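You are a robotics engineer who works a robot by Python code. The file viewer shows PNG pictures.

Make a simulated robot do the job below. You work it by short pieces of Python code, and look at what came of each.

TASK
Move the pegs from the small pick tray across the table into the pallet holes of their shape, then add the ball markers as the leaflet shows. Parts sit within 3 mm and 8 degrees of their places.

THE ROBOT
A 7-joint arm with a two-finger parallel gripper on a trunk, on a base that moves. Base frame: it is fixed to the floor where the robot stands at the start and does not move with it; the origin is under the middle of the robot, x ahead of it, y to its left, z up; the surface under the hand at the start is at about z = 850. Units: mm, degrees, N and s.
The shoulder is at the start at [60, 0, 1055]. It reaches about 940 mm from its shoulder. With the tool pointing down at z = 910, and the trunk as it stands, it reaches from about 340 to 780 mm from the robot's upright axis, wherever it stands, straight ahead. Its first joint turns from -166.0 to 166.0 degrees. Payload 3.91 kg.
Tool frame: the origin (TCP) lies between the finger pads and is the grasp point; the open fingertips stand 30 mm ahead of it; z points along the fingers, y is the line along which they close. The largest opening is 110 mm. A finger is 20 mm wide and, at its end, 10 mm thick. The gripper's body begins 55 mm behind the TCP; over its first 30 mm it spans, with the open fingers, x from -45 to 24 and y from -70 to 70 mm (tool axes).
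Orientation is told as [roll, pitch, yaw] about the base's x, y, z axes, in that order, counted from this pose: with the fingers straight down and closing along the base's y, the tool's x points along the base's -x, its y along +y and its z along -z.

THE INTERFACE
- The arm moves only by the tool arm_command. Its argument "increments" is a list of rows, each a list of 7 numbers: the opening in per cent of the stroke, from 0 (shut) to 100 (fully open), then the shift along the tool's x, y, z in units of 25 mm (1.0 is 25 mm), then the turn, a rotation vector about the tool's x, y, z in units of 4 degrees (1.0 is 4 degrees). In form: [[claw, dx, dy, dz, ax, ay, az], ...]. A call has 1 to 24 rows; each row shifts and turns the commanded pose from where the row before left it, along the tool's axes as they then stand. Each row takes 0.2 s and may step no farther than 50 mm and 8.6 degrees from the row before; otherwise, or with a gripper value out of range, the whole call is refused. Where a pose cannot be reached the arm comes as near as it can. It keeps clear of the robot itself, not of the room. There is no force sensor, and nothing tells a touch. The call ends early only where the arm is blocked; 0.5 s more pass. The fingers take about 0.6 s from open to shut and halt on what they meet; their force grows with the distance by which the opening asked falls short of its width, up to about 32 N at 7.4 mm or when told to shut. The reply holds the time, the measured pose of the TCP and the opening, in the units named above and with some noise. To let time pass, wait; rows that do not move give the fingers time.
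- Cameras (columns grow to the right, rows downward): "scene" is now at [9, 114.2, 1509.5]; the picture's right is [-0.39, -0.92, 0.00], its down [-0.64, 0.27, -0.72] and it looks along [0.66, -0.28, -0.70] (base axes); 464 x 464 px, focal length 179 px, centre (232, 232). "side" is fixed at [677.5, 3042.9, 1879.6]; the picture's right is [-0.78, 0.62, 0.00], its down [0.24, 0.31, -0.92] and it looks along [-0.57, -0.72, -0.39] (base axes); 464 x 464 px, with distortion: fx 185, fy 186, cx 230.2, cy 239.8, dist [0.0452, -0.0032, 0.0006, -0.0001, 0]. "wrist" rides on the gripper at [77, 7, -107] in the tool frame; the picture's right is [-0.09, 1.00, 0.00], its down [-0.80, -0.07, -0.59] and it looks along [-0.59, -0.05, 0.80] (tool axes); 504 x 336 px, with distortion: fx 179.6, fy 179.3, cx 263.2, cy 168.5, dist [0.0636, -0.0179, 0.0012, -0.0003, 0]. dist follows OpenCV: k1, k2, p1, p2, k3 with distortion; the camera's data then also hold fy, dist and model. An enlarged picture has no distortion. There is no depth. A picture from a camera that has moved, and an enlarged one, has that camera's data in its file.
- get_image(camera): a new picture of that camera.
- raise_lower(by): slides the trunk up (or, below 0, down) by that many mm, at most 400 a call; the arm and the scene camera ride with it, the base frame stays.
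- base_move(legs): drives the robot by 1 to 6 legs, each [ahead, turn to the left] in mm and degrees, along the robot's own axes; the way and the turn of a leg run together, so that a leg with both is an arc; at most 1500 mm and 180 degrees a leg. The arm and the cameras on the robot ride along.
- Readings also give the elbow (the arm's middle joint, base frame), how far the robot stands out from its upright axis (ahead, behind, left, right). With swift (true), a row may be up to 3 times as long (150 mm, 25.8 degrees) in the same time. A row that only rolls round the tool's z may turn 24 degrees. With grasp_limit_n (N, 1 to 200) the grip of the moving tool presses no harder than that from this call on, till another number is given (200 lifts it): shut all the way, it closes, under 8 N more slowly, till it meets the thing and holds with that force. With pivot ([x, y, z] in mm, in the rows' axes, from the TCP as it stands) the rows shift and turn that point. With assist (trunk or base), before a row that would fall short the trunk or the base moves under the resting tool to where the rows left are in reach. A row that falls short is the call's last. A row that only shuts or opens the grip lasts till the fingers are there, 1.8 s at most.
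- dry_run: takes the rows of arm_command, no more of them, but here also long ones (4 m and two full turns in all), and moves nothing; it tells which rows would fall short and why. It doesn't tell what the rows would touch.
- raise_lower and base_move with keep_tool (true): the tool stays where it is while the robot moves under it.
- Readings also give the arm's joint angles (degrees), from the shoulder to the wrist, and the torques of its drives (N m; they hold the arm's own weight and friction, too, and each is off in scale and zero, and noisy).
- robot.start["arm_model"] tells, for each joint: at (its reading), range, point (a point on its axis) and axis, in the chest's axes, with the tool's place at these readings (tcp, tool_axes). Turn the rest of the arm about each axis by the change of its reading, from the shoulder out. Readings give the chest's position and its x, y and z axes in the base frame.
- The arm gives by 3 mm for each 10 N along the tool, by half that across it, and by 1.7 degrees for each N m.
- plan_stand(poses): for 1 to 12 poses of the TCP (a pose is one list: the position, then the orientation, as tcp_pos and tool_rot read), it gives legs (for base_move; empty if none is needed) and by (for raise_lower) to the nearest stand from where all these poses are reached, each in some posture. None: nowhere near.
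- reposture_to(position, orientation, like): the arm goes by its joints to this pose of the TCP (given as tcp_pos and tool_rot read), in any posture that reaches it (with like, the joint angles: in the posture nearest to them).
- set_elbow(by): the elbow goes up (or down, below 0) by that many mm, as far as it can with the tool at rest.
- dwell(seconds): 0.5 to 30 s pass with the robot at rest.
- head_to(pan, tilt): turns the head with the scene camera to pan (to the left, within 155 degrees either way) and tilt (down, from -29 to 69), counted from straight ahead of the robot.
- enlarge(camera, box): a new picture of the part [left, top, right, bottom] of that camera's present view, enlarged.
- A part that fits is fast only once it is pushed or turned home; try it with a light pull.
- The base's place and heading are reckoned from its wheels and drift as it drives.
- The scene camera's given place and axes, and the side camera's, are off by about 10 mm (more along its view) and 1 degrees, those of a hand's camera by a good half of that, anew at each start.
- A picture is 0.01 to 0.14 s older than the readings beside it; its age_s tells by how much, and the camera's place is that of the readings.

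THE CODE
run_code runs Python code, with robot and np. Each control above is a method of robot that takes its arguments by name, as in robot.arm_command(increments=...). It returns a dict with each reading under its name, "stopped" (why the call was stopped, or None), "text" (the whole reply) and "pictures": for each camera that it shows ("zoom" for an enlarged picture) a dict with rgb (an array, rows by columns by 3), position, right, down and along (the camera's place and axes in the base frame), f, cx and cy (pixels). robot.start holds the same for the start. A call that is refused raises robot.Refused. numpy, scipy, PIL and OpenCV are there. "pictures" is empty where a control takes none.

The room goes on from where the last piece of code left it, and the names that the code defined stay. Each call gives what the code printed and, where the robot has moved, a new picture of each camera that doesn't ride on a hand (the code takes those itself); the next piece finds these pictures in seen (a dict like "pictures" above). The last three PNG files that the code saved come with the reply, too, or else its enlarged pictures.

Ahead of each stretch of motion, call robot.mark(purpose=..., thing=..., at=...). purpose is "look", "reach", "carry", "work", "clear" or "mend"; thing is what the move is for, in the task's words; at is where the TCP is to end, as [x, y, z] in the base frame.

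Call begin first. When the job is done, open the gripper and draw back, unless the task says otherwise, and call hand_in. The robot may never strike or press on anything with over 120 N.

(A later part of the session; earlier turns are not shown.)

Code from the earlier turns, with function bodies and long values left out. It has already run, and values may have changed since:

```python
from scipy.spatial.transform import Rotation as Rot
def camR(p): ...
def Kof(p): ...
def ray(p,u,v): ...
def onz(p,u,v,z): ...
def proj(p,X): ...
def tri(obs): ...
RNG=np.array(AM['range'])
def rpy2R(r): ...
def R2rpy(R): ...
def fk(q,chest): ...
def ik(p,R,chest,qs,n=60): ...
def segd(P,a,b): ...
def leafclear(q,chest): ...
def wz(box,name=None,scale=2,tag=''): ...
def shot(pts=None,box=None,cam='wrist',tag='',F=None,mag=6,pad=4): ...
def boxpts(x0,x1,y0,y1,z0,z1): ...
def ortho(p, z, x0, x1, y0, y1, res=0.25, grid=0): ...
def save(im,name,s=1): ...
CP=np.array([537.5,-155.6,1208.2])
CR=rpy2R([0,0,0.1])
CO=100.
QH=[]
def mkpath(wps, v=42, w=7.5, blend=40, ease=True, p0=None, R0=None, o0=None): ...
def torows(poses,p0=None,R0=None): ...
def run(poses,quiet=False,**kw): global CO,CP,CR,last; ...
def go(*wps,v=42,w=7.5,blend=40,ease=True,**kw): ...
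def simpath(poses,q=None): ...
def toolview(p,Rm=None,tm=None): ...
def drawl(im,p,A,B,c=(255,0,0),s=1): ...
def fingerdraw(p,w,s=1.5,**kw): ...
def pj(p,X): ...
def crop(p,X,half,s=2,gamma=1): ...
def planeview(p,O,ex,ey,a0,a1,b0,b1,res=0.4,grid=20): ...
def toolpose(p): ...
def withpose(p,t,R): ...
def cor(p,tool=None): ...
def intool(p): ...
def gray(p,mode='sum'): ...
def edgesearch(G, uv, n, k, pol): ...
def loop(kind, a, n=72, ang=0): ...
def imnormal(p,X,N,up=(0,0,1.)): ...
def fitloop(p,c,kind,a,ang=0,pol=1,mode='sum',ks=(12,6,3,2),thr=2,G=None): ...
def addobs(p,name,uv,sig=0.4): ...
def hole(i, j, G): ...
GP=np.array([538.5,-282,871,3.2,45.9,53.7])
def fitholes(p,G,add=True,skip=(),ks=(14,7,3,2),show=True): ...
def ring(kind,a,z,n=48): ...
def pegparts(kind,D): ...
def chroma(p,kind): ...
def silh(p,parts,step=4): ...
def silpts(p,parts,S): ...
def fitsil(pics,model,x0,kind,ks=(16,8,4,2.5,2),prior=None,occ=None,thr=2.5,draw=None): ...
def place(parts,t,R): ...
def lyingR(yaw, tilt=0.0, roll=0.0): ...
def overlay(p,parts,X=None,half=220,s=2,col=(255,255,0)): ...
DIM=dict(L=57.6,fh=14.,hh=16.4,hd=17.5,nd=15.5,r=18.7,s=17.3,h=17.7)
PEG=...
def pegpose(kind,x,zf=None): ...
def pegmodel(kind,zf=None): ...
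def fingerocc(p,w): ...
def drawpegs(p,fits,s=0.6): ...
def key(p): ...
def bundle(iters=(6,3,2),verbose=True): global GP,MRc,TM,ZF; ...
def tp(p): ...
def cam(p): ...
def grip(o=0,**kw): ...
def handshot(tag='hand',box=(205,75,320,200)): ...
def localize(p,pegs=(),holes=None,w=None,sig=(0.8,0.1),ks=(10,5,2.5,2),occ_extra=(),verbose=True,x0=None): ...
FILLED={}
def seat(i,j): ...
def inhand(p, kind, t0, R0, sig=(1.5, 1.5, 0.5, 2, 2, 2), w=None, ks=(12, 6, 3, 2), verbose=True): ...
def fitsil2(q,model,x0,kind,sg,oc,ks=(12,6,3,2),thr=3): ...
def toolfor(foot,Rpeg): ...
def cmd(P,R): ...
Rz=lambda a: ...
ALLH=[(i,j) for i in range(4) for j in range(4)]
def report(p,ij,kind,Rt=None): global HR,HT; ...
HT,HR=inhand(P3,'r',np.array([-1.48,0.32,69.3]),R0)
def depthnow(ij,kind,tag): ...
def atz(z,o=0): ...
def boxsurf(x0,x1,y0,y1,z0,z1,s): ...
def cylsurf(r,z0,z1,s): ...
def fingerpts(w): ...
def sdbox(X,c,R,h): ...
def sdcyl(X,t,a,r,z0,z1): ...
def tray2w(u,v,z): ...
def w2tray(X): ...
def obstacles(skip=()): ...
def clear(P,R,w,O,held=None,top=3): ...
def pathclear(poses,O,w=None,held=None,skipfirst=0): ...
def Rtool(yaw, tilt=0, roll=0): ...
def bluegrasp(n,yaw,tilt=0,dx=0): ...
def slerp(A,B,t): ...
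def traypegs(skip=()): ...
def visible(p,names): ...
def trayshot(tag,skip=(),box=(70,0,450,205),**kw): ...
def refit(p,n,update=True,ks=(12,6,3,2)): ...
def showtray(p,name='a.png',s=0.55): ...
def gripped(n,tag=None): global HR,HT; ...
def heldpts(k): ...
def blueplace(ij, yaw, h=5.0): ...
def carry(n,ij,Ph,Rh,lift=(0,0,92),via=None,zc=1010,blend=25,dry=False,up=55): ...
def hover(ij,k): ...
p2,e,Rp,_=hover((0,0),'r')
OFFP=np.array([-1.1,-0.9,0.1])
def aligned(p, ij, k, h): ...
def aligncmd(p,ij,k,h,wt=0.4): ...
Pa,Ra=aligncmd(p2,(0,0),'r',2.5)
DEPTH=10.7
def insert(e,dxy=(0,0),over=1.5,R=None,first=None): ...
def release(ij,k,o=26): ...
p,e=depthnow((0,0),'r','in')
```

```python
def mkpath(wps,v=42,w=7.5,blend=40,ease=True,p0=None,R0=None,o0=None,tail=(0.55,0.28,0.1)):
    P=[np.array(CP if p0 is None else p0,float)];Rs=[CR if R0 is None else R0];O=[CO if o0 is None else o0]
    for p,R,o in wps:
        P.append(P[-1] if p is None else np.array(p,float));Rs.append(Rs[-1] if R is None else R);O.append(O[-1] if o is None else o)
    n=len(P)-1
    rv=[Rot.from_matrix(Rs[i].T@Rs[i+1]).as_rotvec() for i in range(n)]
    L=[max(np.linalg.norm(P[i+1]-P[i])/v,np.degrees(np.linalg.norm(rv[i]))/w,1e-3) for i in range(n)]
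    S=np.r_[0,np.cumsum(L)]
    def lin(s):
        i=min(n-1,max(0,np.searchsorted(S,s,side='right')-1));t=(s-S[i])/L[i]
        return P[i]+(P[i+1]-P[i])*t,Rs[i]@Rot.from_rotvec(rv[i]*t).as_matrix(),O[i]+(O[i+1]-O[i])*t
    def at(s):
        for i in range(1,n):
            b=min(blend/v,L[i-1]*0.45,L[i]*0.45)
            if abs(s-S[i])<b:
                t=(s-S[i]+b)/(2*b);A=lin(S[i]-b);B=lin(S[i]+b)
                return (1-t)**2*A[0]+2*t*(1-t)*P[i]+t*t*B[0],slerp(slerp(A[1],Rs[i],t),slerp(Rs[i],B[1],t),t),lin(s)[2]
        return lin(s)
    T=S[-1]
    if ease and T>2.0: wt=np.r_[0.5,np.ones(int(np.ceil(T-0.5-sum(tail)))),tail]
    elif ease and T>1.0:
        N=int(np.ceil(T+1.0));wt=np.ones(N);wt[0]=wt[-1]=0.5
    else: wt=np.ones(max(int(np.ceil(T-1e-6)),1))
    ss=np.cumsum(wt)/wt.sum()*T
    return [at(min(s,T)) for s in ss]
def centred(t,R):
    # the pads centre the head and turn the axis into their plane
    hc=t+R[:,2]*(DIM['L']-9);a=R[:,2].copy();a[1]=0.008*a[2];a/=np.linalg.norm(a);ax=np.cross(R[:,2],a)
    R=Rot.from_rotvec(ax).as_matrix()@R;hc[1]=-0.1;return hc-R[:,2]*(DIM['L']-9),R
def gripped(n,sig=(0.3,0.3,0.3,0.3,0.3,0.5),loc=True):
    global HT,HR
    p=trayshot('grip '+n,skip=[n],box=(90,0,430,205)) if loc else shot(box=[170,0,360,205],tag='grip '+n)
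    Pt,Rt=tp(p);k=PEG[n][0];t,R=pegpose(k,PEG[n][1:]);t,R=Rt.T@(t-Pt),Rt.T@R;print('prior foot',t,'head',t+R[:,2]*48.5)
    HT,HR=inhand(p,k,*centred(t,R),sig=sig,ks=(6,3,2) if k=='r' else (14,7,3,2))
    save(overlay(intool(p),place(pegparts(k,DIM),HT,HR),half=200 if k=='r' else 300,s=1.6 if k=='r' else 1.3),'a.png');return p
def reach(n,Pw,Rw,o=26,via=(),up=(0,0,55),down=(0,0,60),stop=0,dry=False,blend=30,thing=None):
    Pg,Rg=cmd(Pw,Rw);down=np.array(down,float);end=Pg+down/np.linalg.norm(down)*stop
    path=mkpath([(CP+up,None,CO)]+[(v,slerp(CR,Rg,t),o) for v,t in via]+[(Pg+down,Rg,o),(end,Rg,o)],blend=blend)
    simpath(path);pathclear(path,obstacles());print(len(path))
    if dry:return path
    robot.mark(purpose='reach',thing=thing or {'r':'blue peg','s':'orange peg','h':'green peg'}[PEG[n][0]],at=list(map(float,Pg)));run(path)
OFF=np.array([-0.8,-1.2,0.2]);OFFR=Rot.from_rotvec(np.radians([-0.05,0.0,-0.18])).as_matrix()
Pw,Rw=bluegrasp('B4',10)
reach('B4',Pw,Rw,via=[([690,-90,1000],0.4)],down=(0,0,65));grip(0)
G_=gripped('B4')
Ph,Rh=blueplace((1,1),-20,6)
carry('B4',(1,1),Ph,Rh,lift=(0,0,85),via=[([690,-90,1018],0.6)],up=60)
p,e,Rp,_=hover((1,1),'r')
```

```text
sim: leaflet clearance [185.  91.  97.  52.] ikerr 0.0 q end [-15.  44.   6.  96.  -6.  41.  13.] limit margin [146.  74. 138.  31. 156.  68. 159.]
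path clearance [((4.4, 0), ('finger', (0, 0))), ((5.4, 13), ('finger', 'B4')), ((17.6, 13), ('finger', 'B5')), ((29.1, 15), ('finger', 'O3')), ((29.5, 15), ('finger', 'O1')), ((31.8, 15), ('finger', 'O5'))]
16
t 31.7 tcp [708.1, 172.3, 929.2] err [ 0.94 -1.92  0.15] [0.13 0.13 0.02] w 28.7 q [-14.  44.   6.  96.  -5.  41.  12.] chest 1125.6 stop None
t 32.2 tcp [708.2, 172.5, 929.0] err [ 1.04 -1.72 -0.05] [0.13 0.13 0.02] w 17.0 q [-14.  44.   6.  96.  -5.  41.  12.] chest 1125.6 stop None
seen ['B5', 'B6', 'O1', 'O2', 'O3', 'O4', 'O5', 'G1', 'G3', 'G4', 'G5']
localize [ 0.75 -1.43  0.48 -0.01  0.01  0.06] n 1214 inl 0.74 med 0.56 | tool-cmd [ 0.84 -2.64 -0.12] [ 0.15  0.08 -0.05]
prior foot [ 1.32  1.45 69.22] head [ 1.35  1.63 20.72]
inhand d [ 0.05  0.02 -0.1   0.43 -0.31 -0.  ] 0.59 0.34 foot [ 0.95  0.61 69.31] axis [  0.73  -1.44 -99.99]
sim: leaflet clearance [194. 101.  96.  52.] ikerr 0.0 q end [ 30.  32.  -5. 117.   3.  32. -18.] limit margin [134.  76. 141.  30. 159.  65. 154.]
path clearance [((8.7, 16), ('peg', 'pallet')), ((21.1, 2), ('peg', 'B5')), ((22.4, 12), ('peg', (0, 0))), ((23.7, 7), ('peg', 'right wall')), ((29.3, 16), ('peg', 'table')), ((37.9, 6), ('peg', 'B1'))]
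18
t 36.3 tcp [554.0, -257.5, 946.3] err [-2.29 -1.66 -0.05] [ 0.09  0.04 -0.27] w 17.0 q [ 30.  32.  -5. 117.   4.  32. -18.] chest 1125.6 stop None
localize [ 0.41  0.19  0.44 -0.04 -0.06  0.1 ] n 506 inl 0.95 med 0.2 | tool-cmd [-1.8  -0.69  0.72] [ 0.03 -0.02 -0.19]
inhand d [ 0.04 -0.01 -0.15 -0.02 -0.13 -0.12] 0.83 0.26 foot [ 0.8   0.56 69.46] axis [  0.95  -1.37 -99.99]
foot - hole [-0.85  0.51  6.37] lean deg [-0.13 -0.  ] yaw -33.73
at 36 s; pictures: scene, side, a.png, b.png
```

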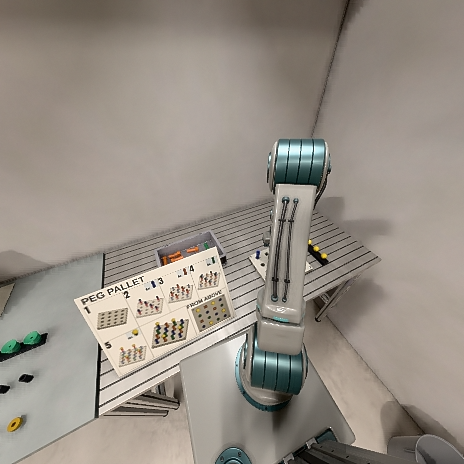

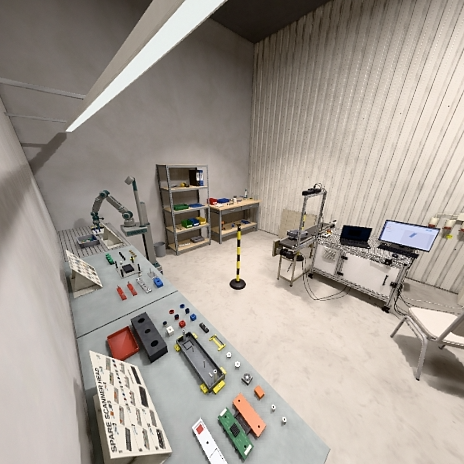

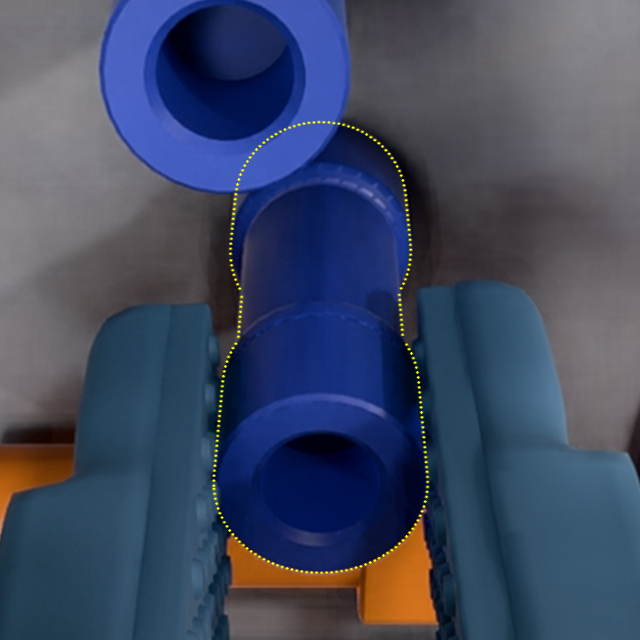

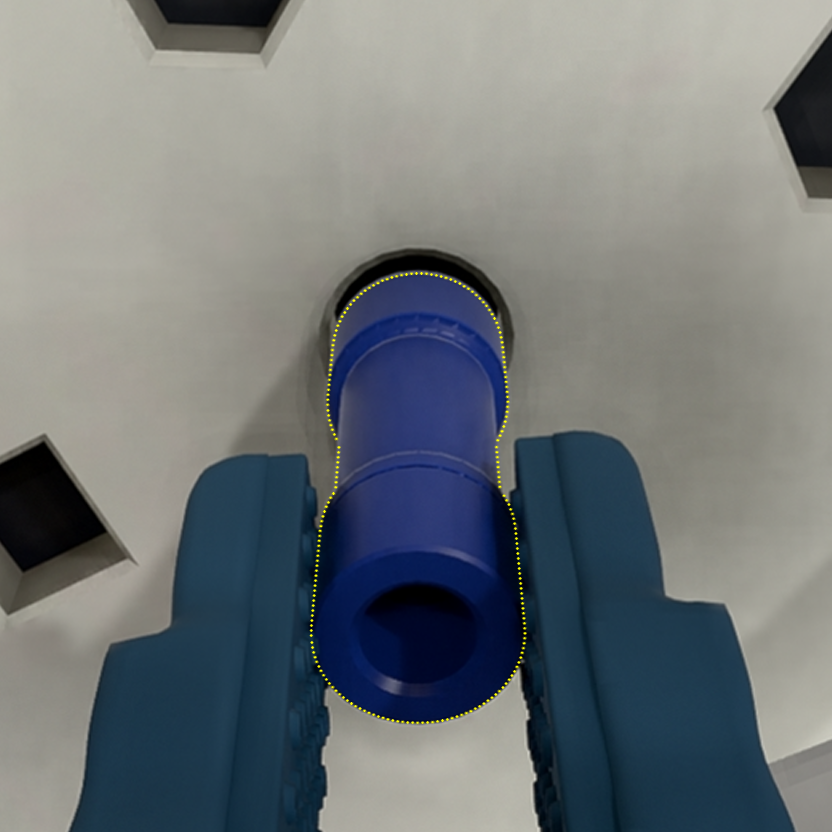

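```python
insert(e,(0.7,-0.3))
p,e=depthnow((1,1),'r','in')
assert e[2]<-10
release((1,1),'r')
# relabel the commanded pose to the measured frame (no motion)
_p0=np.array([537.5,-155.6,0]);CP=Rz(-0.18)@(CP-_p0)+_p0+[-1.1,-1.1,0.15];CR=Rz(-0.18)@CR
OFF=np.zeros(3);OFFP=np.zeros(3);OFFR=np.eye(3)
Pw,Rw=bluegrasp('B5',-15,-10)
print(clear(Pw,Rw,29,obstacles(['B5'])))
reach('B5',Pw,Rw,via=[([680,-90,1000],0.7)],down=(0,0,65));grip(0)
G_=gripped('B5')
Ph,Rh=blueplace((2,2),-25,6)
carry('B5',(2,2),Ph,Rh,lift=(0,0,85),via=[([680,-90,1018],0.6)],up=60)
p,e,Rp,_=hover((2,2),'r')
```

```text
t 37.5 tcp [554.2, -257.5, 929.4] err [-2.79 -1.36  1.62] [ 0.15 -0.09 -0.28] w 17.0 q [ 31.  34.  -5. 117.   4.  30. -18.] chest 1125.0 stop None
localize [ 0.28  0.3  -0.53 -0.03 -0.05 -0.04] n 475 inl 0.95 med 0.16 | tool-cmd [-1.86 -1.01  2.3 ] [ 0.12 -0.13 -0.23]
in foot - hole (if not slipped) [ -0.08   0.01 -10.62] [0.37, -14.28, -0.09, -4.87, -0.05, 0.08, 0.05]
t 38.1 tcp [553.9, -257.4, 927.5] err [-3.09 -1.26 -0.28] [ 0.19  0.   -0.28] w 29.0 q [ 31.  34.  -5. 117.   4.  30. -18.] chest 1124.8 stop None
[(6.8, 'finger', 'B6'), (29.0, 'finger', 'near wall'), (31.5, 'finger', 'G5')]
sim: leaflet clearance [185.  90.  94.  54.] ikerr 0.0 q end [-15.  43.   2.  97.   5.  49.  28.] limit margin [134.  75. 141.  30. 159.  60. 144.]
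path clearance [((5.2, 0), ('finger', (1, 1))), ((5.4, 14), ('finger', 'B5')), ((7.0, 14), ('finger', 'B6')), ((29.0, 14), ('finger', 'near wall')), ((31.6, 16), ('finger', 'G5')), ((32.1, 16), ('finger', 'O1'))]
17
t 41.8 tcp [675.9, 159.0, 927.2] err [-0.36 -0.65 -1.73] [ 0.1  -0.03 -0.32] w 29.0 q [-15.  44.   2.  97.   5.  48.  28.] chest 1124.9 stop None
t 42.4 tcp [676.0, 159.1, 927.5] err [-0.26 -0.55 -1.43] [ 0.   0.  -0.3] w 16.8 q [-15.  44.   2.  97.   5.  48.  28.] chest 1124.9 stop None
seen ['B1', 'B6', 'O1', 'O3', 'O5', 'G1', 'G2', 'G4', 'G5']
localize [ 0.5  -1.13 -0.4  -0.06 -0.07  0.  ] n 781 inl 0.68 med 0.64 | tool-cmd [ 0.3  -1.28 -0.41] [ 0.02 -0.03 -0.32]
prior foot [-7.71  1.1  68.52] head [ 0.69  1.13 20.75]
inhand d [-0.01 -0.   -0.05  0.5  -0.36  0.  ] 0.85 0.26 foot [-7.89  0.77 68.53] axis [ 17.7  -1.8 -98.4]
sim: leaflet clearance [194. 100.  93.  64.] ikerr 0.0 q end [ 34.  36. -10. 109.   3.  45. -20.] limit margin [130.  77. 136.  38. 159.  56. 144.]
path clearance [((8.8, 17), ('peg', 'pallet')), ((21.8, 13), ('peg', (1, 1))), ((23.9, 7), ('peg', 'right wall')), ((24.5, 12), ('peg', (0, 0))), ((24.8, 2), ('peg', 'B6')), ((29.3, 17), ('peg', 'table'))]
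19
t 46.6 tcp [515.7, -314.7, 945.6] err [ 0.05  0.16 -0.49] [-0.22  0.11  0.03] w 16.8 q [ 34.  36. -11. 109.   3.  45. -20.] chest 1124.9 stop None
localize [-0.02  0.76  0.74  0.05 -0.09  0.06] n 417 inl 0.92 med 0.21 | tool-cmd [-0.31  0.35 -0.05] [-0.13 -0.04  0.02]
inhand d [ 0.03 -0.05 -0.24  0.15  0.42 -0.04] 0.84 0.26 foot [-7.61  0.76 68.82] axis [ 16.94  -1.86 -98.54]
foot - hole [-0.57  0.32  5.71] lean deg [ 0.35 -0.09] yaw -13.16
at 47 s; pictures: scene, side, a.png, b.png
```

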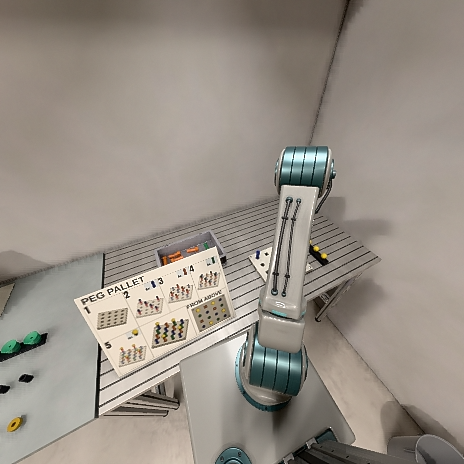

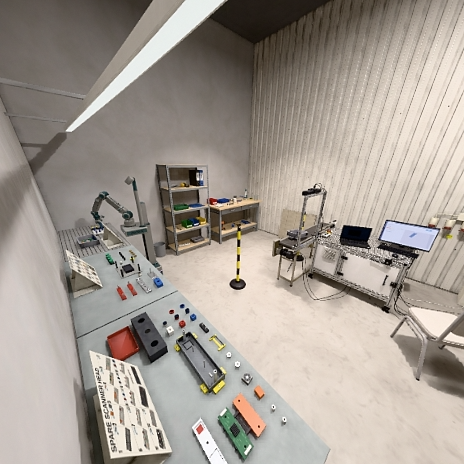

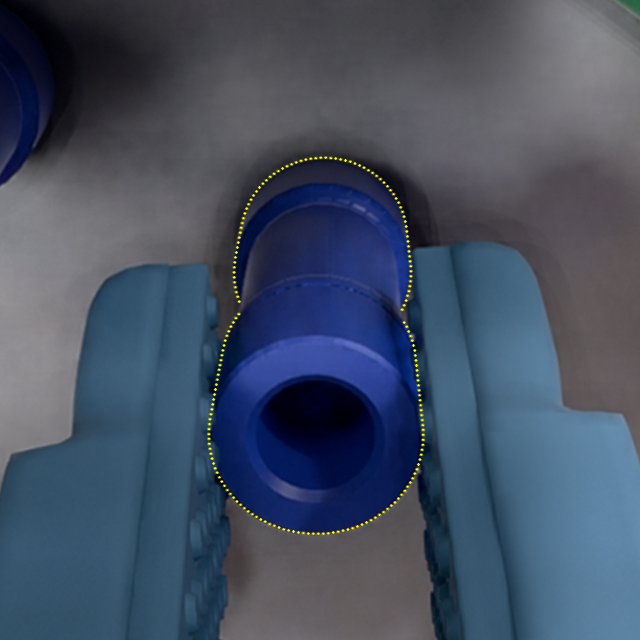

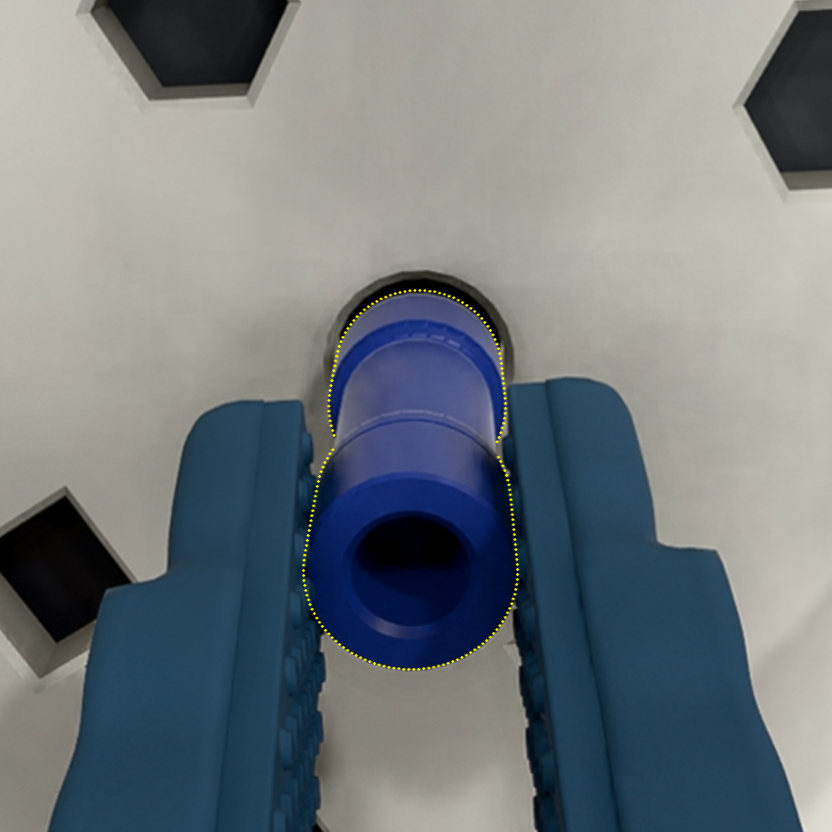

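```python
insert(e,(0.2,-0.1))
p,e=depthnow((2,2),'r','in')
assert e[2]<-10
release((2,2),'r')
Pw,Rw=bluegrasp('B6',5.4,-14,2)
print(clear(Pw,Rw,29,obstacles(['B6'])))
reach('B6',Pw,Rw,via=[([660,-90,1000],0.7)],down=(3,0,65));grip(0)
G_=gripped('B6')
Ph,Rh=blueplace((3,3),-35,6)
carry('B6',(3,3),Ph,Rh,lift=(8,0,85),via=[([665,-100,1018],0.4)],up=62)
p,e,Rp,_=hover((3,3),'r')
```

```text
t 47.9 tcp [515.6, -313.7, 930.3] err [-0.25  1.26  2.12] [-0.22  0.11  0.03] w 16.8 q [ 34.  38. -10. 109.   3.  43. -20.] chest 1124.9 stop None
localize [ 0.62  0.32  0.85  0.04 -0.11  0.05] n 390 inl 0.92 med 0.19 | tool-cmd [-0.39  0.58  1.5 ] [-0.1   0.    0.02]
in foot - hole (if not slipped) [ -0.5    0.48 -10.64] [-0.01, -16.23, -0.53, -5.52, -0.06, 0.06, 0.08]
t 48.4 tcp [515.2, -314.7, 927.7] err [-0.65  0.26 -0.48] [-0.22  0.11  0.03] w 28.7 q [ 34.  38. -10. 109.   3.  43. -20.] chest 1124.8 stop None
[(6.2, 'finger', 'near wall'), (23.5, 'finger', 'G4'), (35.7, 'body', 'leaflet stand')]
sim: leaflet clearance [189.  82.  80.  40.] ikerr 0.0 q end [-12.  42.   4. 100.  -1.  52.  10.] limit margin [130.  76. 136.  38. 161.  56. 152.]
path clearance [((5.3, 0), ('finger', (2, 2))), ((5.3, 15), ('finger', 'B6')), ((6.2, 17), ('finger', 'near wall')), ((23.6, 17), ('finger', 'G4')), ((32.3, 0), ('finger', (1, 1))), ((32.4, 11), ('body', 'leaflet'))]
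18
t 52.3 tcp [651.6, 131.0, 928.3] err [1.1  0.73 0.15] [-0.3   0.07  0.07] w 28.7 q [-12.  42.   4. 100.  -1.  52.  10.] chest 1124.9 stop None
t 52.9 tcp [651.7, 131.2, 928.4] err [1.2  0.93 0.25] [-0.3   0.07  0.07] w 16.8 q [-12.  42.   4. 100.  -1.  52.  10.] chest 1124.9 stop None
seen ['B1', 'O1', 'G1', 'G2', 'G4', 'G5']
localize [ 1.13 -1.67  0.06  0.1  -0.12  0.01] n 574 inl 0.72 med 0.59 | tool-cmd [ 1.23 -0.81  0.41] [-0.13 -0.02 -0.01]
prior foot [-8.72  1.08 68.78] head [ 3.01  0.97 21.72]
inhand d [ 0.05  0.09  0.05 -0.37 -0.02  0.  ] 0.6 0.2 foot [-8.75  0.04 68.72] axis [ 24.15  -0.13 -97.04]
sim: leaflet clearance [198.  94.  82.  49.] ikerr 0.0 q end [ 40.  40. -14. 102.   6.  52. -22.] limit margin [124.  78. 132.  42. 158.  52. 150.]
path clearance [((8.8, 18), ('peg', 'pallet')), ((14.5, 2), ('peg', 'near wall')), ((22.9, 14), ('peg', (2, 2))), ((23.7, 6), ('peg', 'right wall')), ((25.4, 12), ('peg', (1, 1))), ((27.2, 11), ('peg', (0, 0)))]
20
t 57.3 tcp [475.9, -376.0, 944.2] err [ 0.24 -1.42 -1.84] [-0.14  0.01  0.25] w 16.8 q [ 40.  40. -14. 102.   6.  52. -22.] chest 1124.9 stop None
localize [ 1.34 -0.37  0.78  0.01  0.06 -0.01] n 359 inl 0.99 med 0.16 | tool-cmd [-0.26 -0.22 -0.84] [-0.04  0.09  0.19]
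inhand d [ 0.12 -0.09  0.11 -0.01 -2.35  0.02] 0.73 0.33 foot [-10.74  -0.25  68.07] axis [ 28.1    0.27 -95.97]
foot - hole [ 1.16 -1.72  5.32] lean deg [-1.7   1.57] yaw -43.64
at 57 s; pictures: scene, side, a.png, b.png
```

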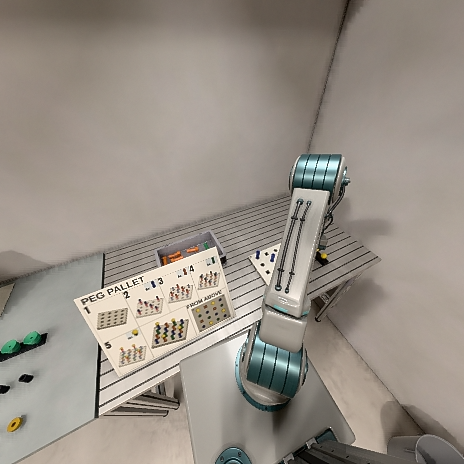

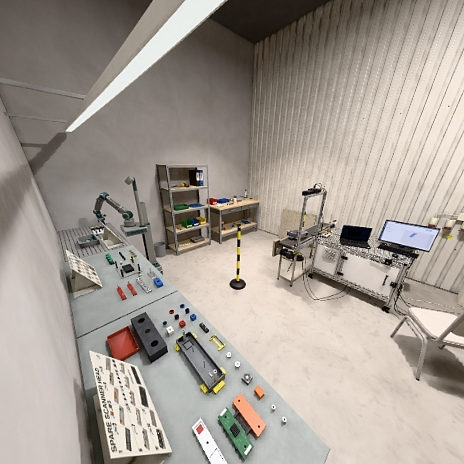

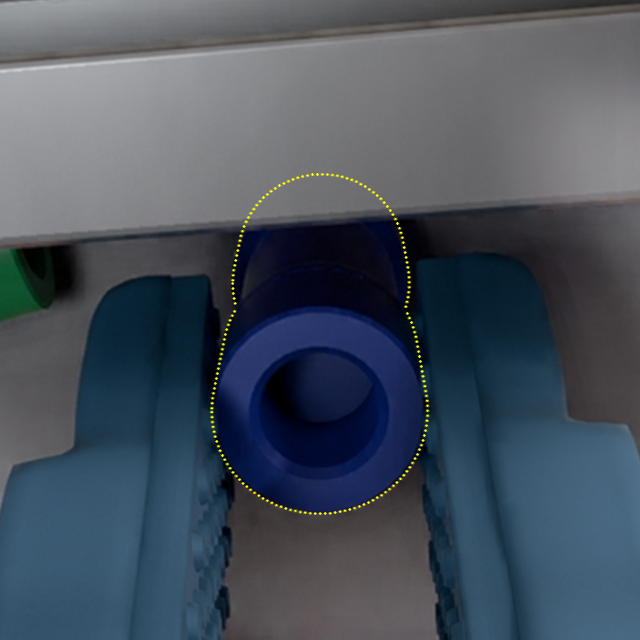

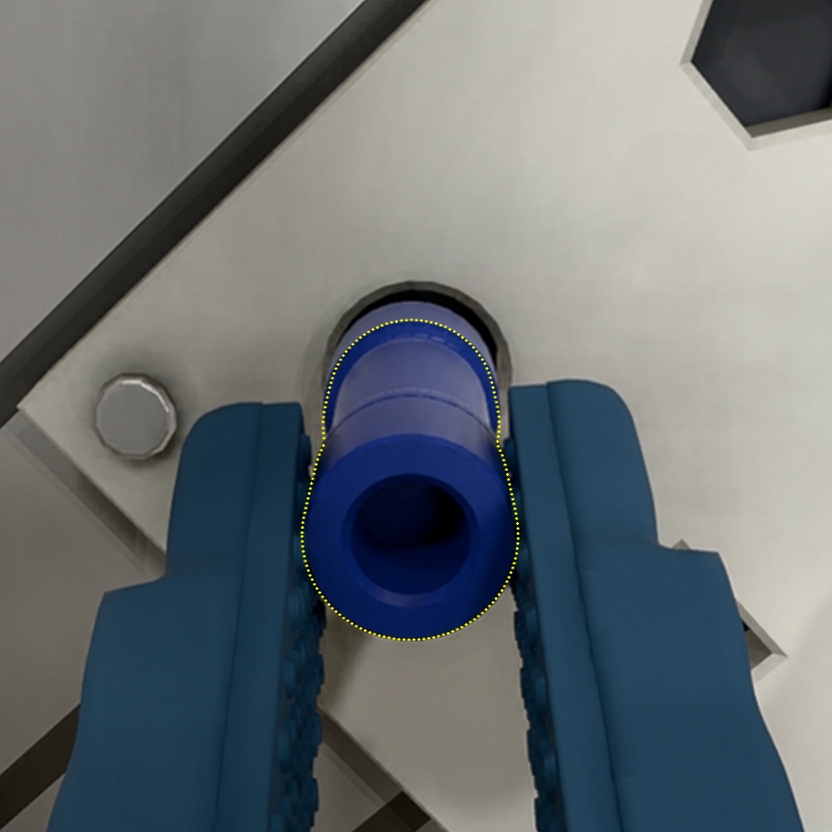

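```python
Pt,Rt=tp(G_);t,R=pegpose('r',PEG['B6'][1:]);HT,HR=centred(Rt.T@(t-Pt),Rt.T@R)
def report(p,ij,kind,sig=(0.7,0.7,0.4,0.8,0.8,1.5),ks=(4,3,2)):
    global HT,HR
    Pt,Rt=localize(p,holes=ALLH,occ_extra=[np.vstack(place(pegparts(kind,DIM),HT,HR))])
    HT,HR=inhand(p,kind,HT,HR,sig=sig,ks=ks)
    e=Pt+Rt@HT-hole(*ij,GP);Rp=Rt@HR
    yaw=np.degrees(np.arctan2(Rp[1,0],Rp[0,0]))-GP[3]-(90 if kind=='h' else 0);per={'r':360,'s':90,'h':60}[kind];yaw=(yaw+per/2)%per-per/2
    print('foot - hole',e,'lean deg',np.degrees(Rp[:2,2]),'yaw',round(yaw,2));return e,Rp,yaw
p,e,Rp,_=hover((3,3),'r')
```

```text
localize [ 1.33 -0.37  0.78  0.01  0.06 -0.01] n 357 inl 0.99 med 0.15 | tool-cmd [-0.27 -0.22 -0.84] [-0.04  0.09  0.19]
inhand d [ 0.02 -0.   -0.13 -0.35  0.28 -0.14] 0.88 0.21 foot [-8.51  0.   68.96] axis [ 23.65  -0.21 -97.16]
foot - hole [-0.65 -0.16  4.98] lean deg [ 0.3  -0.17] yaw -43.81
at 57 s; pictures: b.png
```

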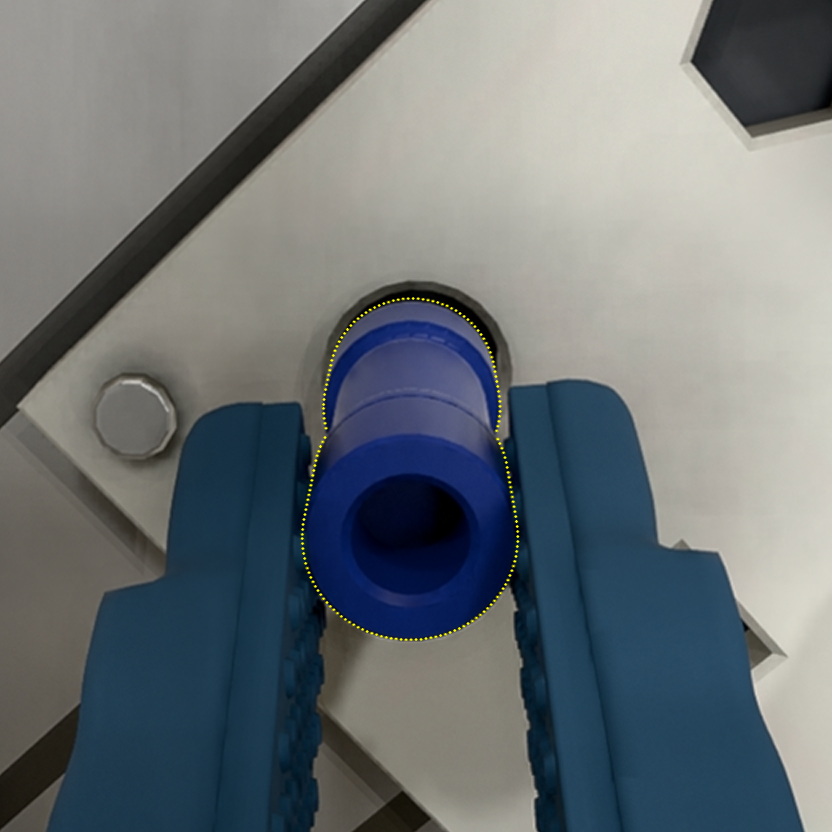

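```python
insert(e,(0.3,0.2))
p,e=depthnow((3,3),'r','in')
assert e[2]<-10
release((3,3),'r')
Pw,Rw=bluegrasp('B1',5.4,-13,2)
print(clear(Pw,Rw,29,obstacles(['B1'])))
reach('B1',Pw,Rw,via=[([655,-110,1000],0.8)],down=(3,0,65));grip(0)
G_=gripped('B1')
Ph,Rh=blueplace((3,0),-25,6)
carry('B1',(3,0),Ph,Rh,lift=(8,0,88),via=[([650,-130,1018],0.4)],up=62)
p,e,Rp,_=hover((3,0),'r')
```

```text
t 58.3 tcp [475.6, -374.8, 929.5] err [-0.36 -0.42  0.65] [-0.14  0.01  0.25] w 16.8 q [ 41.  42. -14. 102.   6.  50. -22.] chest 1124.9 stop None
localize [ 0.38  0.78 -0.37  0.02  0.1   0.13] n 265 inl 0.99 med 0.17 | tool-cmd [-0.21  0.12  1.04] [-0.04  0.08  0.19]
in foot - hole (if not slipped) [ -0.27   0.38 -10.33] [0.47, -17.48, -0.78, -5.65, -0.02, 0.14, 0.0]
t 58.9 tcp [474.6, -375.9, 929.2] err [-1.36 -1.52  0.35] [-0.14  0.01  0.25] w 28.7 q [ 41.  42. -14. 102.   6.  50. -22.] chest 1124.9 stop None
[(6.0, 'finger', 'near wall'), (18.8, 'finger', 'G4'), (20.3, 'finger', 'G2')]
sim: leaflet clearance [194.  82.  86.  43.] ikerr 0.0 q end [ -1.  41.   1. 102.  -2.  50.  -2.] limit margin [124.  77. 133.  40. 158.  57. 151.]
path clearance [((5.1, 0), ('finger', (3, 3))), ((5.3, 14), ('finger', 'B1')), ((6.0, 16), ('finger', 'near wall')), ((18.8, 16), ('finger', 'G4')), ((20.3, 16), ('finger', 'G2')), ((25.9, 15), ('finger', 'right wall'))]
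17
t 62.8 tcp [659.9, 14.0, 929.3] err [-0.93 -0.36  1.03] [-0.03  0.3  -0.3 ] w 28.7 q [ -1.  41.   1. 102.  -2.  50.  -2.] chest 1124.9 stop None
t 63.3 tcp [660.0, 14.2, 929.0] err [-0.83 -0.16  0.73] [-0.04  0.4   0.2 ] w 16.9 q [ -1.  41.   1. 102.  -2.  50.  -2.] chest 1124.9 stop None
seen ['O1', 'G1', 'G2']
localize [ 0.03 -0.39 -0.38 -0.06 -0.    0.03] n 123 inl 0.88 med 0.39 | tool-cmd [-0.31 -0.6   0.75] [-0.1   0.17  0.22]
prior foot [-9.66  0.69 68.92] head [ 1.4   0.62 21.69]
inhand d [0.19 0.08 0.14 0.02 0.05 0.  ] 0.55 0.27 foot [-9.77  0.35 68.74] axis [ 22.71  -0.81 -97.38]
sim: leaflet clearance [202.  93.  85.  47.] ikerr 0.0 q end [ 26.  28. -11. 127.   3.  38. -14.] limit margin [138.  79. 135.  20. 161.  54. 158.]
path clearance [((8.7, 13), ('peg', 'pallet')), ((14.9, 2), ('peg', 'near wall')), ((23.2, 3), ('peg', 'right wall')), ((29.3, 13), ('peg', 'table')), ((40.2, 7), ('peg', (0, 0))), ((41.7, 2), ('body', 'leaflet'))]
15
t 66.8 tcp [464.8, -208.0, 947.0] err [-0.02  3.09  0.59] [-0.07 -0.1  -0.09] w 16.9 q [ 26.  28. -11. 128.   3.  38. -14.] chest 1124.9 stop None
localize [ 1.58  0.61  0.47 -0.01 -0.04  0.03] n 86 inl 0.98 med 0.17 | tool-cmd [-0.03  1.83  0.99] [-0.06 -0.04 -0.14]
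inhand d [-0.13 -0.08 -0.19  0.13  0.25 -0.07] 0.9 0.22 foot [-9.49  0.42 69.  ] axis [ 22.31  -1.08 -97.47]
foot - hole [-0.25  1.97  6.79] lean deg [ 0.11 -0.17] yaw -34.3
at 67 s; pictures: scene, side, a.png, b.png
```

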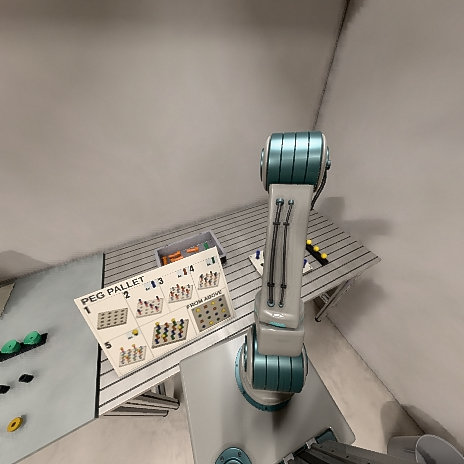

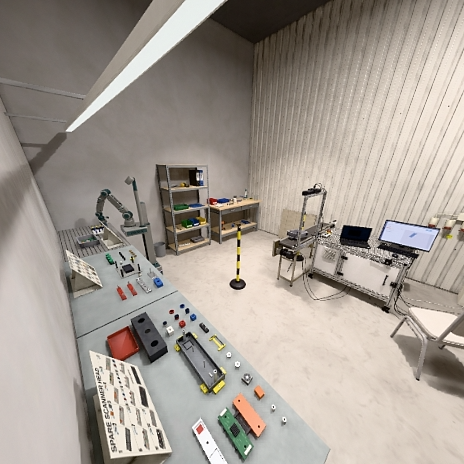

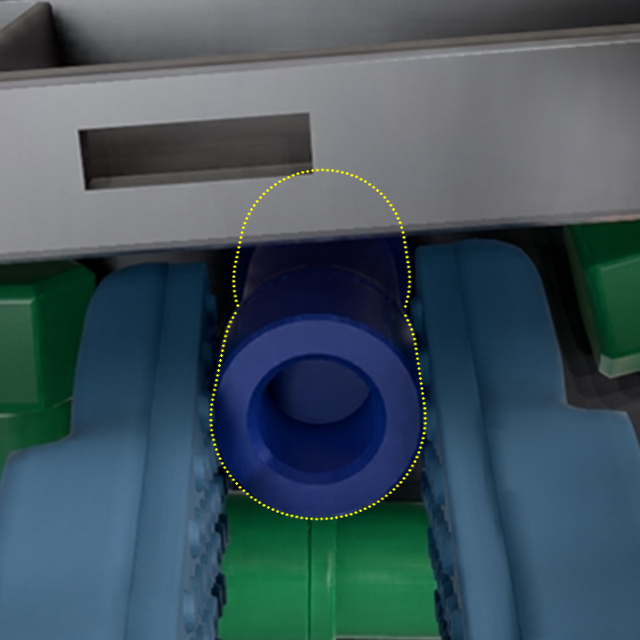

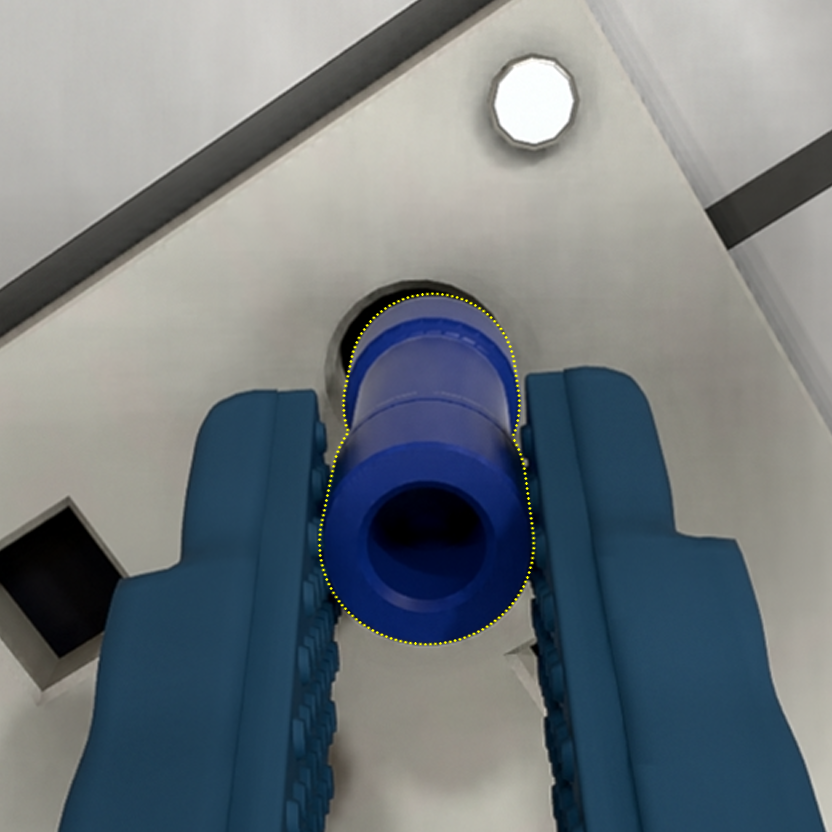

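```python
Pa,Ra=aligncmd(p,(3,0),'r',2.8,wt=0.7);print(Pa-CP)
run([(Pa,CR,0)])
p,e,Rp,_=hover((3,0),'r')
assert np.hypot(*e[:2])<1.3
insert(e,-0.6*e[:2])
p,e=depthnow((3,0),'r','in')
assert e[2]<-10
release((3,0),'r')
```

```text
[ 0.11 -1.21 -3.67]
t 67.4 tcp [465.5, -210.4, 943.5] err [0.56 1.9  0.77] [-0.07 -0.1  -0.09] w 16.9 q [ 26.  28. -11. 127.   4.  38. -14.] chest 1124.9 stop None
localize [ 1.57  1.01  0.37  0.   -0.04 -0.01] n 86 inl 0.99 med 0.19 | tool-cmd [0.14 1.07 0.97] [-0.11 -0.01 -0.08]
inhand d [ 0.04  0.01 -0.11  0.08  0.09 -0.11] 0.87 0.24 foot [-9.49  0.5  69.12] axis [ 22.18  -1.24 -97.5 ]
foot - hole [0.   0.01 2.98] lean deg [ 0.17 -0.24] yaw -34.35
t 68.4 tcp [464.9, -211.2, 930.2] err [-0.03  1.1   2.65] [-0.03 -0.01 -0.09] w 16.9 q [ 26.  30. -11. 127.   4.  36. -15.] chest 1125.0 stop None
localize [ 0.23  0.06 -0.62  0.02 -0.01  0.05] n 73 inl 1.0 med 0.16 | tool-cmd [-0.1   0.92  2.43] [-0.06  0.04 -0.14]
in foot - hole (if not slipped) [ -0.29  -0.08 -10.73] [0.05, -13.38, -0.68, -4.28, -0.1, 0.07, 0.04]
t 69.2 tcp [463.8, -212.3, 927.6] err [-1.13  0.    0.05] [-0.03 -0.01 -0.09] w 29.1 q [ 26.  30. -11. 127.   4.  36. -15.] chest 1124.8 stop None
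at 69 s; pictures: scene, side, b.png
```

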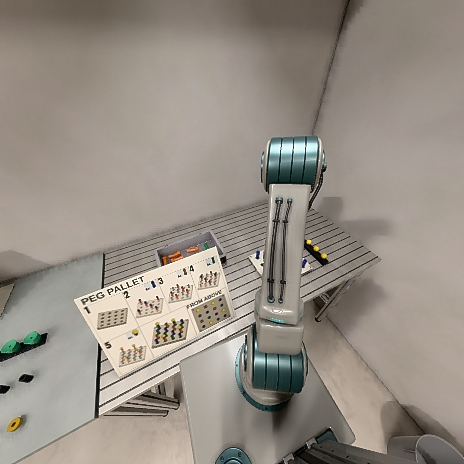

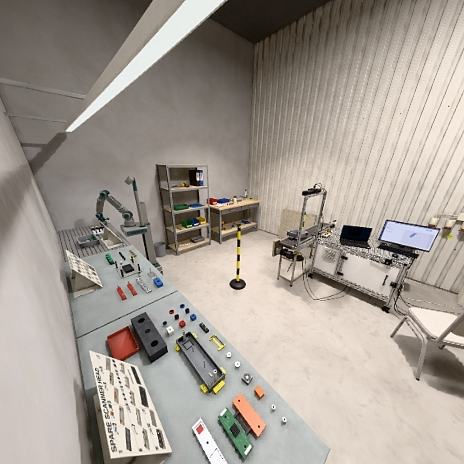

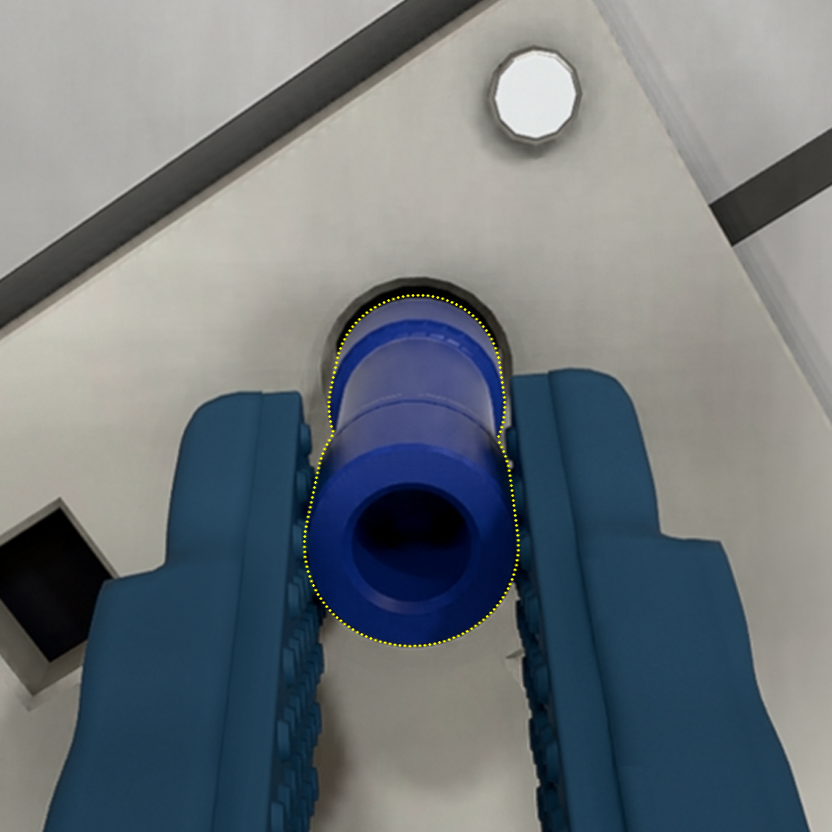

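```python
def liegrasp(k,x,s,th,phi=0,mid=49.2,w=24,fc=1.6,zf=None):
    t,Rp=pegpose(k,x,zf);a=Rp[:,2];n=Rot.from_rotvec(a*np.radians(phi)).apply([0,0,1.]);c,sn=np.cos(np.radians(th)),np.sin(np.radians(th))
    z=-c*n-sn*a;xx=s*(c*a-sn*n);R=np.array([xx,np.cross(z,xx),z]).T
    tips=np.array(boxpts(-10,10,-w/2-10,w/2+10,0,0))@R.T
    d=(DIM[k]/2-fc+tips[:,2].min())/(-z[2])
    lo=-min(10/c,d/max(sn,1e-6)) if d>0 else -d/max(sn,1e-6);hi=10/c
    l=mid-(lo+hi)/2
    return t+a*l-z*(30-d),R,(round(d,1),round(hi-lo,1))
def relpeg(k,x,P,R,zf=None):
    t,Rp=pegpose(k,x,zf);return R.T@(t-P),R.T@Rp
def placings(k,ht,hr,ij):
    t,Rs=seat(*ij);out=[]
    for m in range(4 if k=='s' else 6):
        Rp=Rz(m*(90 if k=='s' else 60))@Rs;R=Rp@hr.T;out.append((t-R@ht,R,Rp))
    return out
def heading(R): return round(np.degrees(np.arctan2(-R[1,2],-R[0,2])))
CH=np.array([130.4,-0.5,1125.])
def bestik(P,R,seeds=None):
    best=None;az=-np.degrees(np.arctan2(P[1],P[0]-190))
    for j5,j6,j7 in seeds or [(0,45,0),(0,45,110),(0,45,-110),(70,70,60),(-70,70,-60),(70,70,-60),(-70,70,60),(0,-30,120),(0,-30,-120)]:
        q,e=ik(P,R,CH,[az,45,0,95,j5,j6,j7]);m=np.minimum(q-RNG[:,0],RNG[:,1]-q).min()
        sc=e*10+abs(q[2])*0.3-min(m,25)+(20 if q[5]<0 else 0)
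        if best is None or sc<best[0]:best=(sc,q,e,m)
    return best[1:]
for n in ['O1','O2','O3','G1','G3','G4','G5']:
    k=PEG[n][0];O=obstacles([n,'floor','table'])
    for s in (1,-1):
        res=[]
        for th in (20,25,30,35,40,45):
            b=None
            for phi in (-12,-8,-4,0,4,8,12):
                P,R,c=liegrasp(k,PEG[n][1:],s,th,phi)
                if c[1]<11:continue
                cl=clear(P,R,24,O,top=1)[0]
                if b is None or min(cl[0],5)-0.1*abs(phi)>b[0]:b=(min(cl[0],5)-0.1*abs(phi),th,phi,c,cl)
            if b:res.append(b[1:])
        print(n,s)
        for r_ in res:print('    ',r_[0],r_[1],float(r_[2][0]),float(r_[2][1]),r_[3])
```

```text
O1 1
     20 0 4.1 21.3 (12.2, 'body', 'near wall')
     25 0 3.4 19.0 (8.2, 'body', 'near wall')
     30 4 0.9 13.3 (10.7, 'body', 'near wall')
     35 4 0.0 12.3 (6.0, 'body', 'near wall')
     40 4 -0.9 11.7 (2.9, 'body', 'near wall')
     45 4 -1.9 11.5 (1.3, 'body', 'near wall')
O1 -1
     20 0 4.1 21.3 (12.2, 'body', 'near wall')
     25 0 3.4 19.0 (8.2, 'body', 'near wall')
     30 4 0.9 13.3 (10.7, 'body', 'near wall')
     35 4 0.0 12.3 (6.0, 'body', 'near wall')
     40 4 -0.9 11.7 (2.9, 'body', 'near wall')
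     45 4 -1.9 11.5 (0.6, 'body', 'left wall')
O2 1
     20 -8 0.9 13.3 (-0.8, 'finger', 'far wall')
     25 -8 0.0 11.1 (-1.0, 'finger', 'far wall')
     30 -4 0.9 13.3 (-4.1, 'finger', 'far wall')
     35 -4 0.0 12.3 (-5.1, 'finger', 'far wall')
     40 -4 -0.9 11.7 (-7.1, 'body', 'left wall')
     45 0 0.3 14.6 (-7.5, 'finger', 'far wall')
O2 -1
     20 -8 0.9 13.3 (-0.8, 'finger', 'far wall')
     25 -8 0.0 11.1 (-1.0, 'finger', 'far wall')
     30 -4 0.9 13.3 (-4.1, 'finger', 'far wall')
     35 -4 0.0 12.3 (-5.1, 'finger', 'far wall')
     40 -4 -0.9 11.7 (-6.4, 'body', 'far wall')
     45 0 0.3 14.6 (-7.5, 'finger', 'far wall')
O3 1
     20 0 4.1 21.3 (1.1, 'finger', 'O4')
     25 0 3.4 19.0 (1.1, 'finger', 'O4')
     30 0 2.6 16.8 (1.1, 'finger', 'O4')
     35 4 0.0 12.3 (0.8, 'finger', 'O4')
     40 4 -0.9 11.7 (-1.5, 'body', 'far wall')
     45 4 -1.9 11.5 (-5.6, 'body', 'right wall')
O3 -1
     20 0 4.1 21.3 (1.1, 'finger', 'O4')
     25 0 3.4 19.0 (1.1, 'finger', 'O4')
     30 0 2.6 16.8 (1.1, 'finger', 'O4')
     35 4 0.0 12.3 (0.8, 'finger', 'O4')
     40 4 -0.9 11.7 (-1.5, 'body', 'far wall')
     45 -4 -1.9 11.5 (-5.1, 'body', 'far wall')
G1 1
     20 0 4.1 21.3 (6.6, 'finger', 'G2')
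     25 0 3.4 19.1 (5.4, 'finger', 'right wall')
     30 0 2.7 16.9 (1.6, 'finger', 'right wall')
     35 0 1.9 15.6 (-2.0, 'finger', 'right wall')
     40 4 -0.8 11.8 (-4.9, 'finger', 'right wall')
     45 0 0.4 14.6 (-7.4, 'finger', 'right wall')
G1 -1
     20 0 4.1 21.3 (6.6, 'finger', 'G2')
     25 0 3.4 19.1 (5.4, 'finger', 'right wall')
     30 0 2.7 16.9 (1.6, 'finger', 'right wall')
     35 0 1.9 15.6 (-2.0, 'finger', 'right wall')
     40 4 -0.8 11.8 (-4.9, 'finger', 'right wall')
     45 0 0.4 14.6 (-7.4, 'finger', 'right wall')
G3 1
     20 -8 0.9 13.4 (0.5, 'finger', 'far wall')
     25 -8 0.1 11.2 (-2.6, 'finger', 'far wall')
     30 -4 0.9 13.4 (-6.7, 'finger', 'far wall')
     35 -4 0.1 12.3 (-7.1, 'finger', 'far wall')
     40 0 1.2 14.9 (-7.4, 'finger', 'far wall')
     45 0 0.4 14.6 (-6.9, 'finger', 'far wall')
G3 -1
     20 -8 0.9 13.4 (0.5, 'finger', 'far wall')
     25 -8 0.1 11.2 (-2.6, 'finger', 'far wall')
     30 -4 0.9 13.4 (-6.7, 'finger', 'far wall')
     35 -4 0.1 12.3 (-7.1, 'finger', 'far wall')
     40 0 1.2 14.9 (-7.4, 'finger', 'far wall')
     45 0 0.4 14.6 (-6.9, 'finger', 'far wall')
G4 1
     20 0 4.1 21.3 (-7.5, 'finger', 'near wall')
     25 0 3.4 19.1 (-7.5, 'finger', 'near wall')
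     30 0 2.7 16.9 (-7.5, 'finger', 'near wall')
     35 0 1.9 15.6 (-7.5, 'finger', 'near wall')
     40 0 1.2 14.9 (-7.5, 'finger', 'near wall')
     45 0 0.4 14.6 (-7.4, 'finger', 'near wall')
G4 -1
     20 0 4.1 21.3 (-7.5, 'finger', 'near wall')
     25 0 3.4 19.1 (-7.5, 'finger', 'near wall')
     30 0 2.7 16.9 (-7.5, 'finger', 'near wall')
     35 0 1.9 15.6 (-7.5, 'finger', 'near wall')
     40 0 1.2 14.9 (-7.5, 'finger', 'near wall')
     45 0 0.4 14.6 (-7.4, 'finger', 'near wall')
G5 1
     20 -8 0.9 13.4 (-30.3, 'body', 'leaflet stand')
     25 -8 0.1 11.2 (-39.1, 'body', 'leaflet stand')
     30 0 2.7 16.9 (-44.2, 'body', 'leaflet stand')
     35 0 1.9 15.6 (-44.9, 'body', 'leaflet stand')
     40 0 1.2 14.9 (-45.0, 'body', 'leaflet stand')
     45 0 0.4 14.6 (-44.3, 'body', 'leaflet stand')
G5 -1
     20 0 4.1 21.3 (-7.5, 'finger', 'near wall')
     25 0 3.4 19.1 (-7.5, 'finger', 'near wall')
     30 -4 0.9 13.4 (-15.9, 'body', 'leaflet stand')
     35 -4 0.1 12.3 (-27.0, 'body', 'leaflet stand')
     40 -4 -0.8 11.8 (-39.2, 'body', 'leaflet stand')
     45 0 0.4 14.6 (-43.2, 'body', 'leaflet stand')
at 69 s; pictures: none, as the robot has not moved
```

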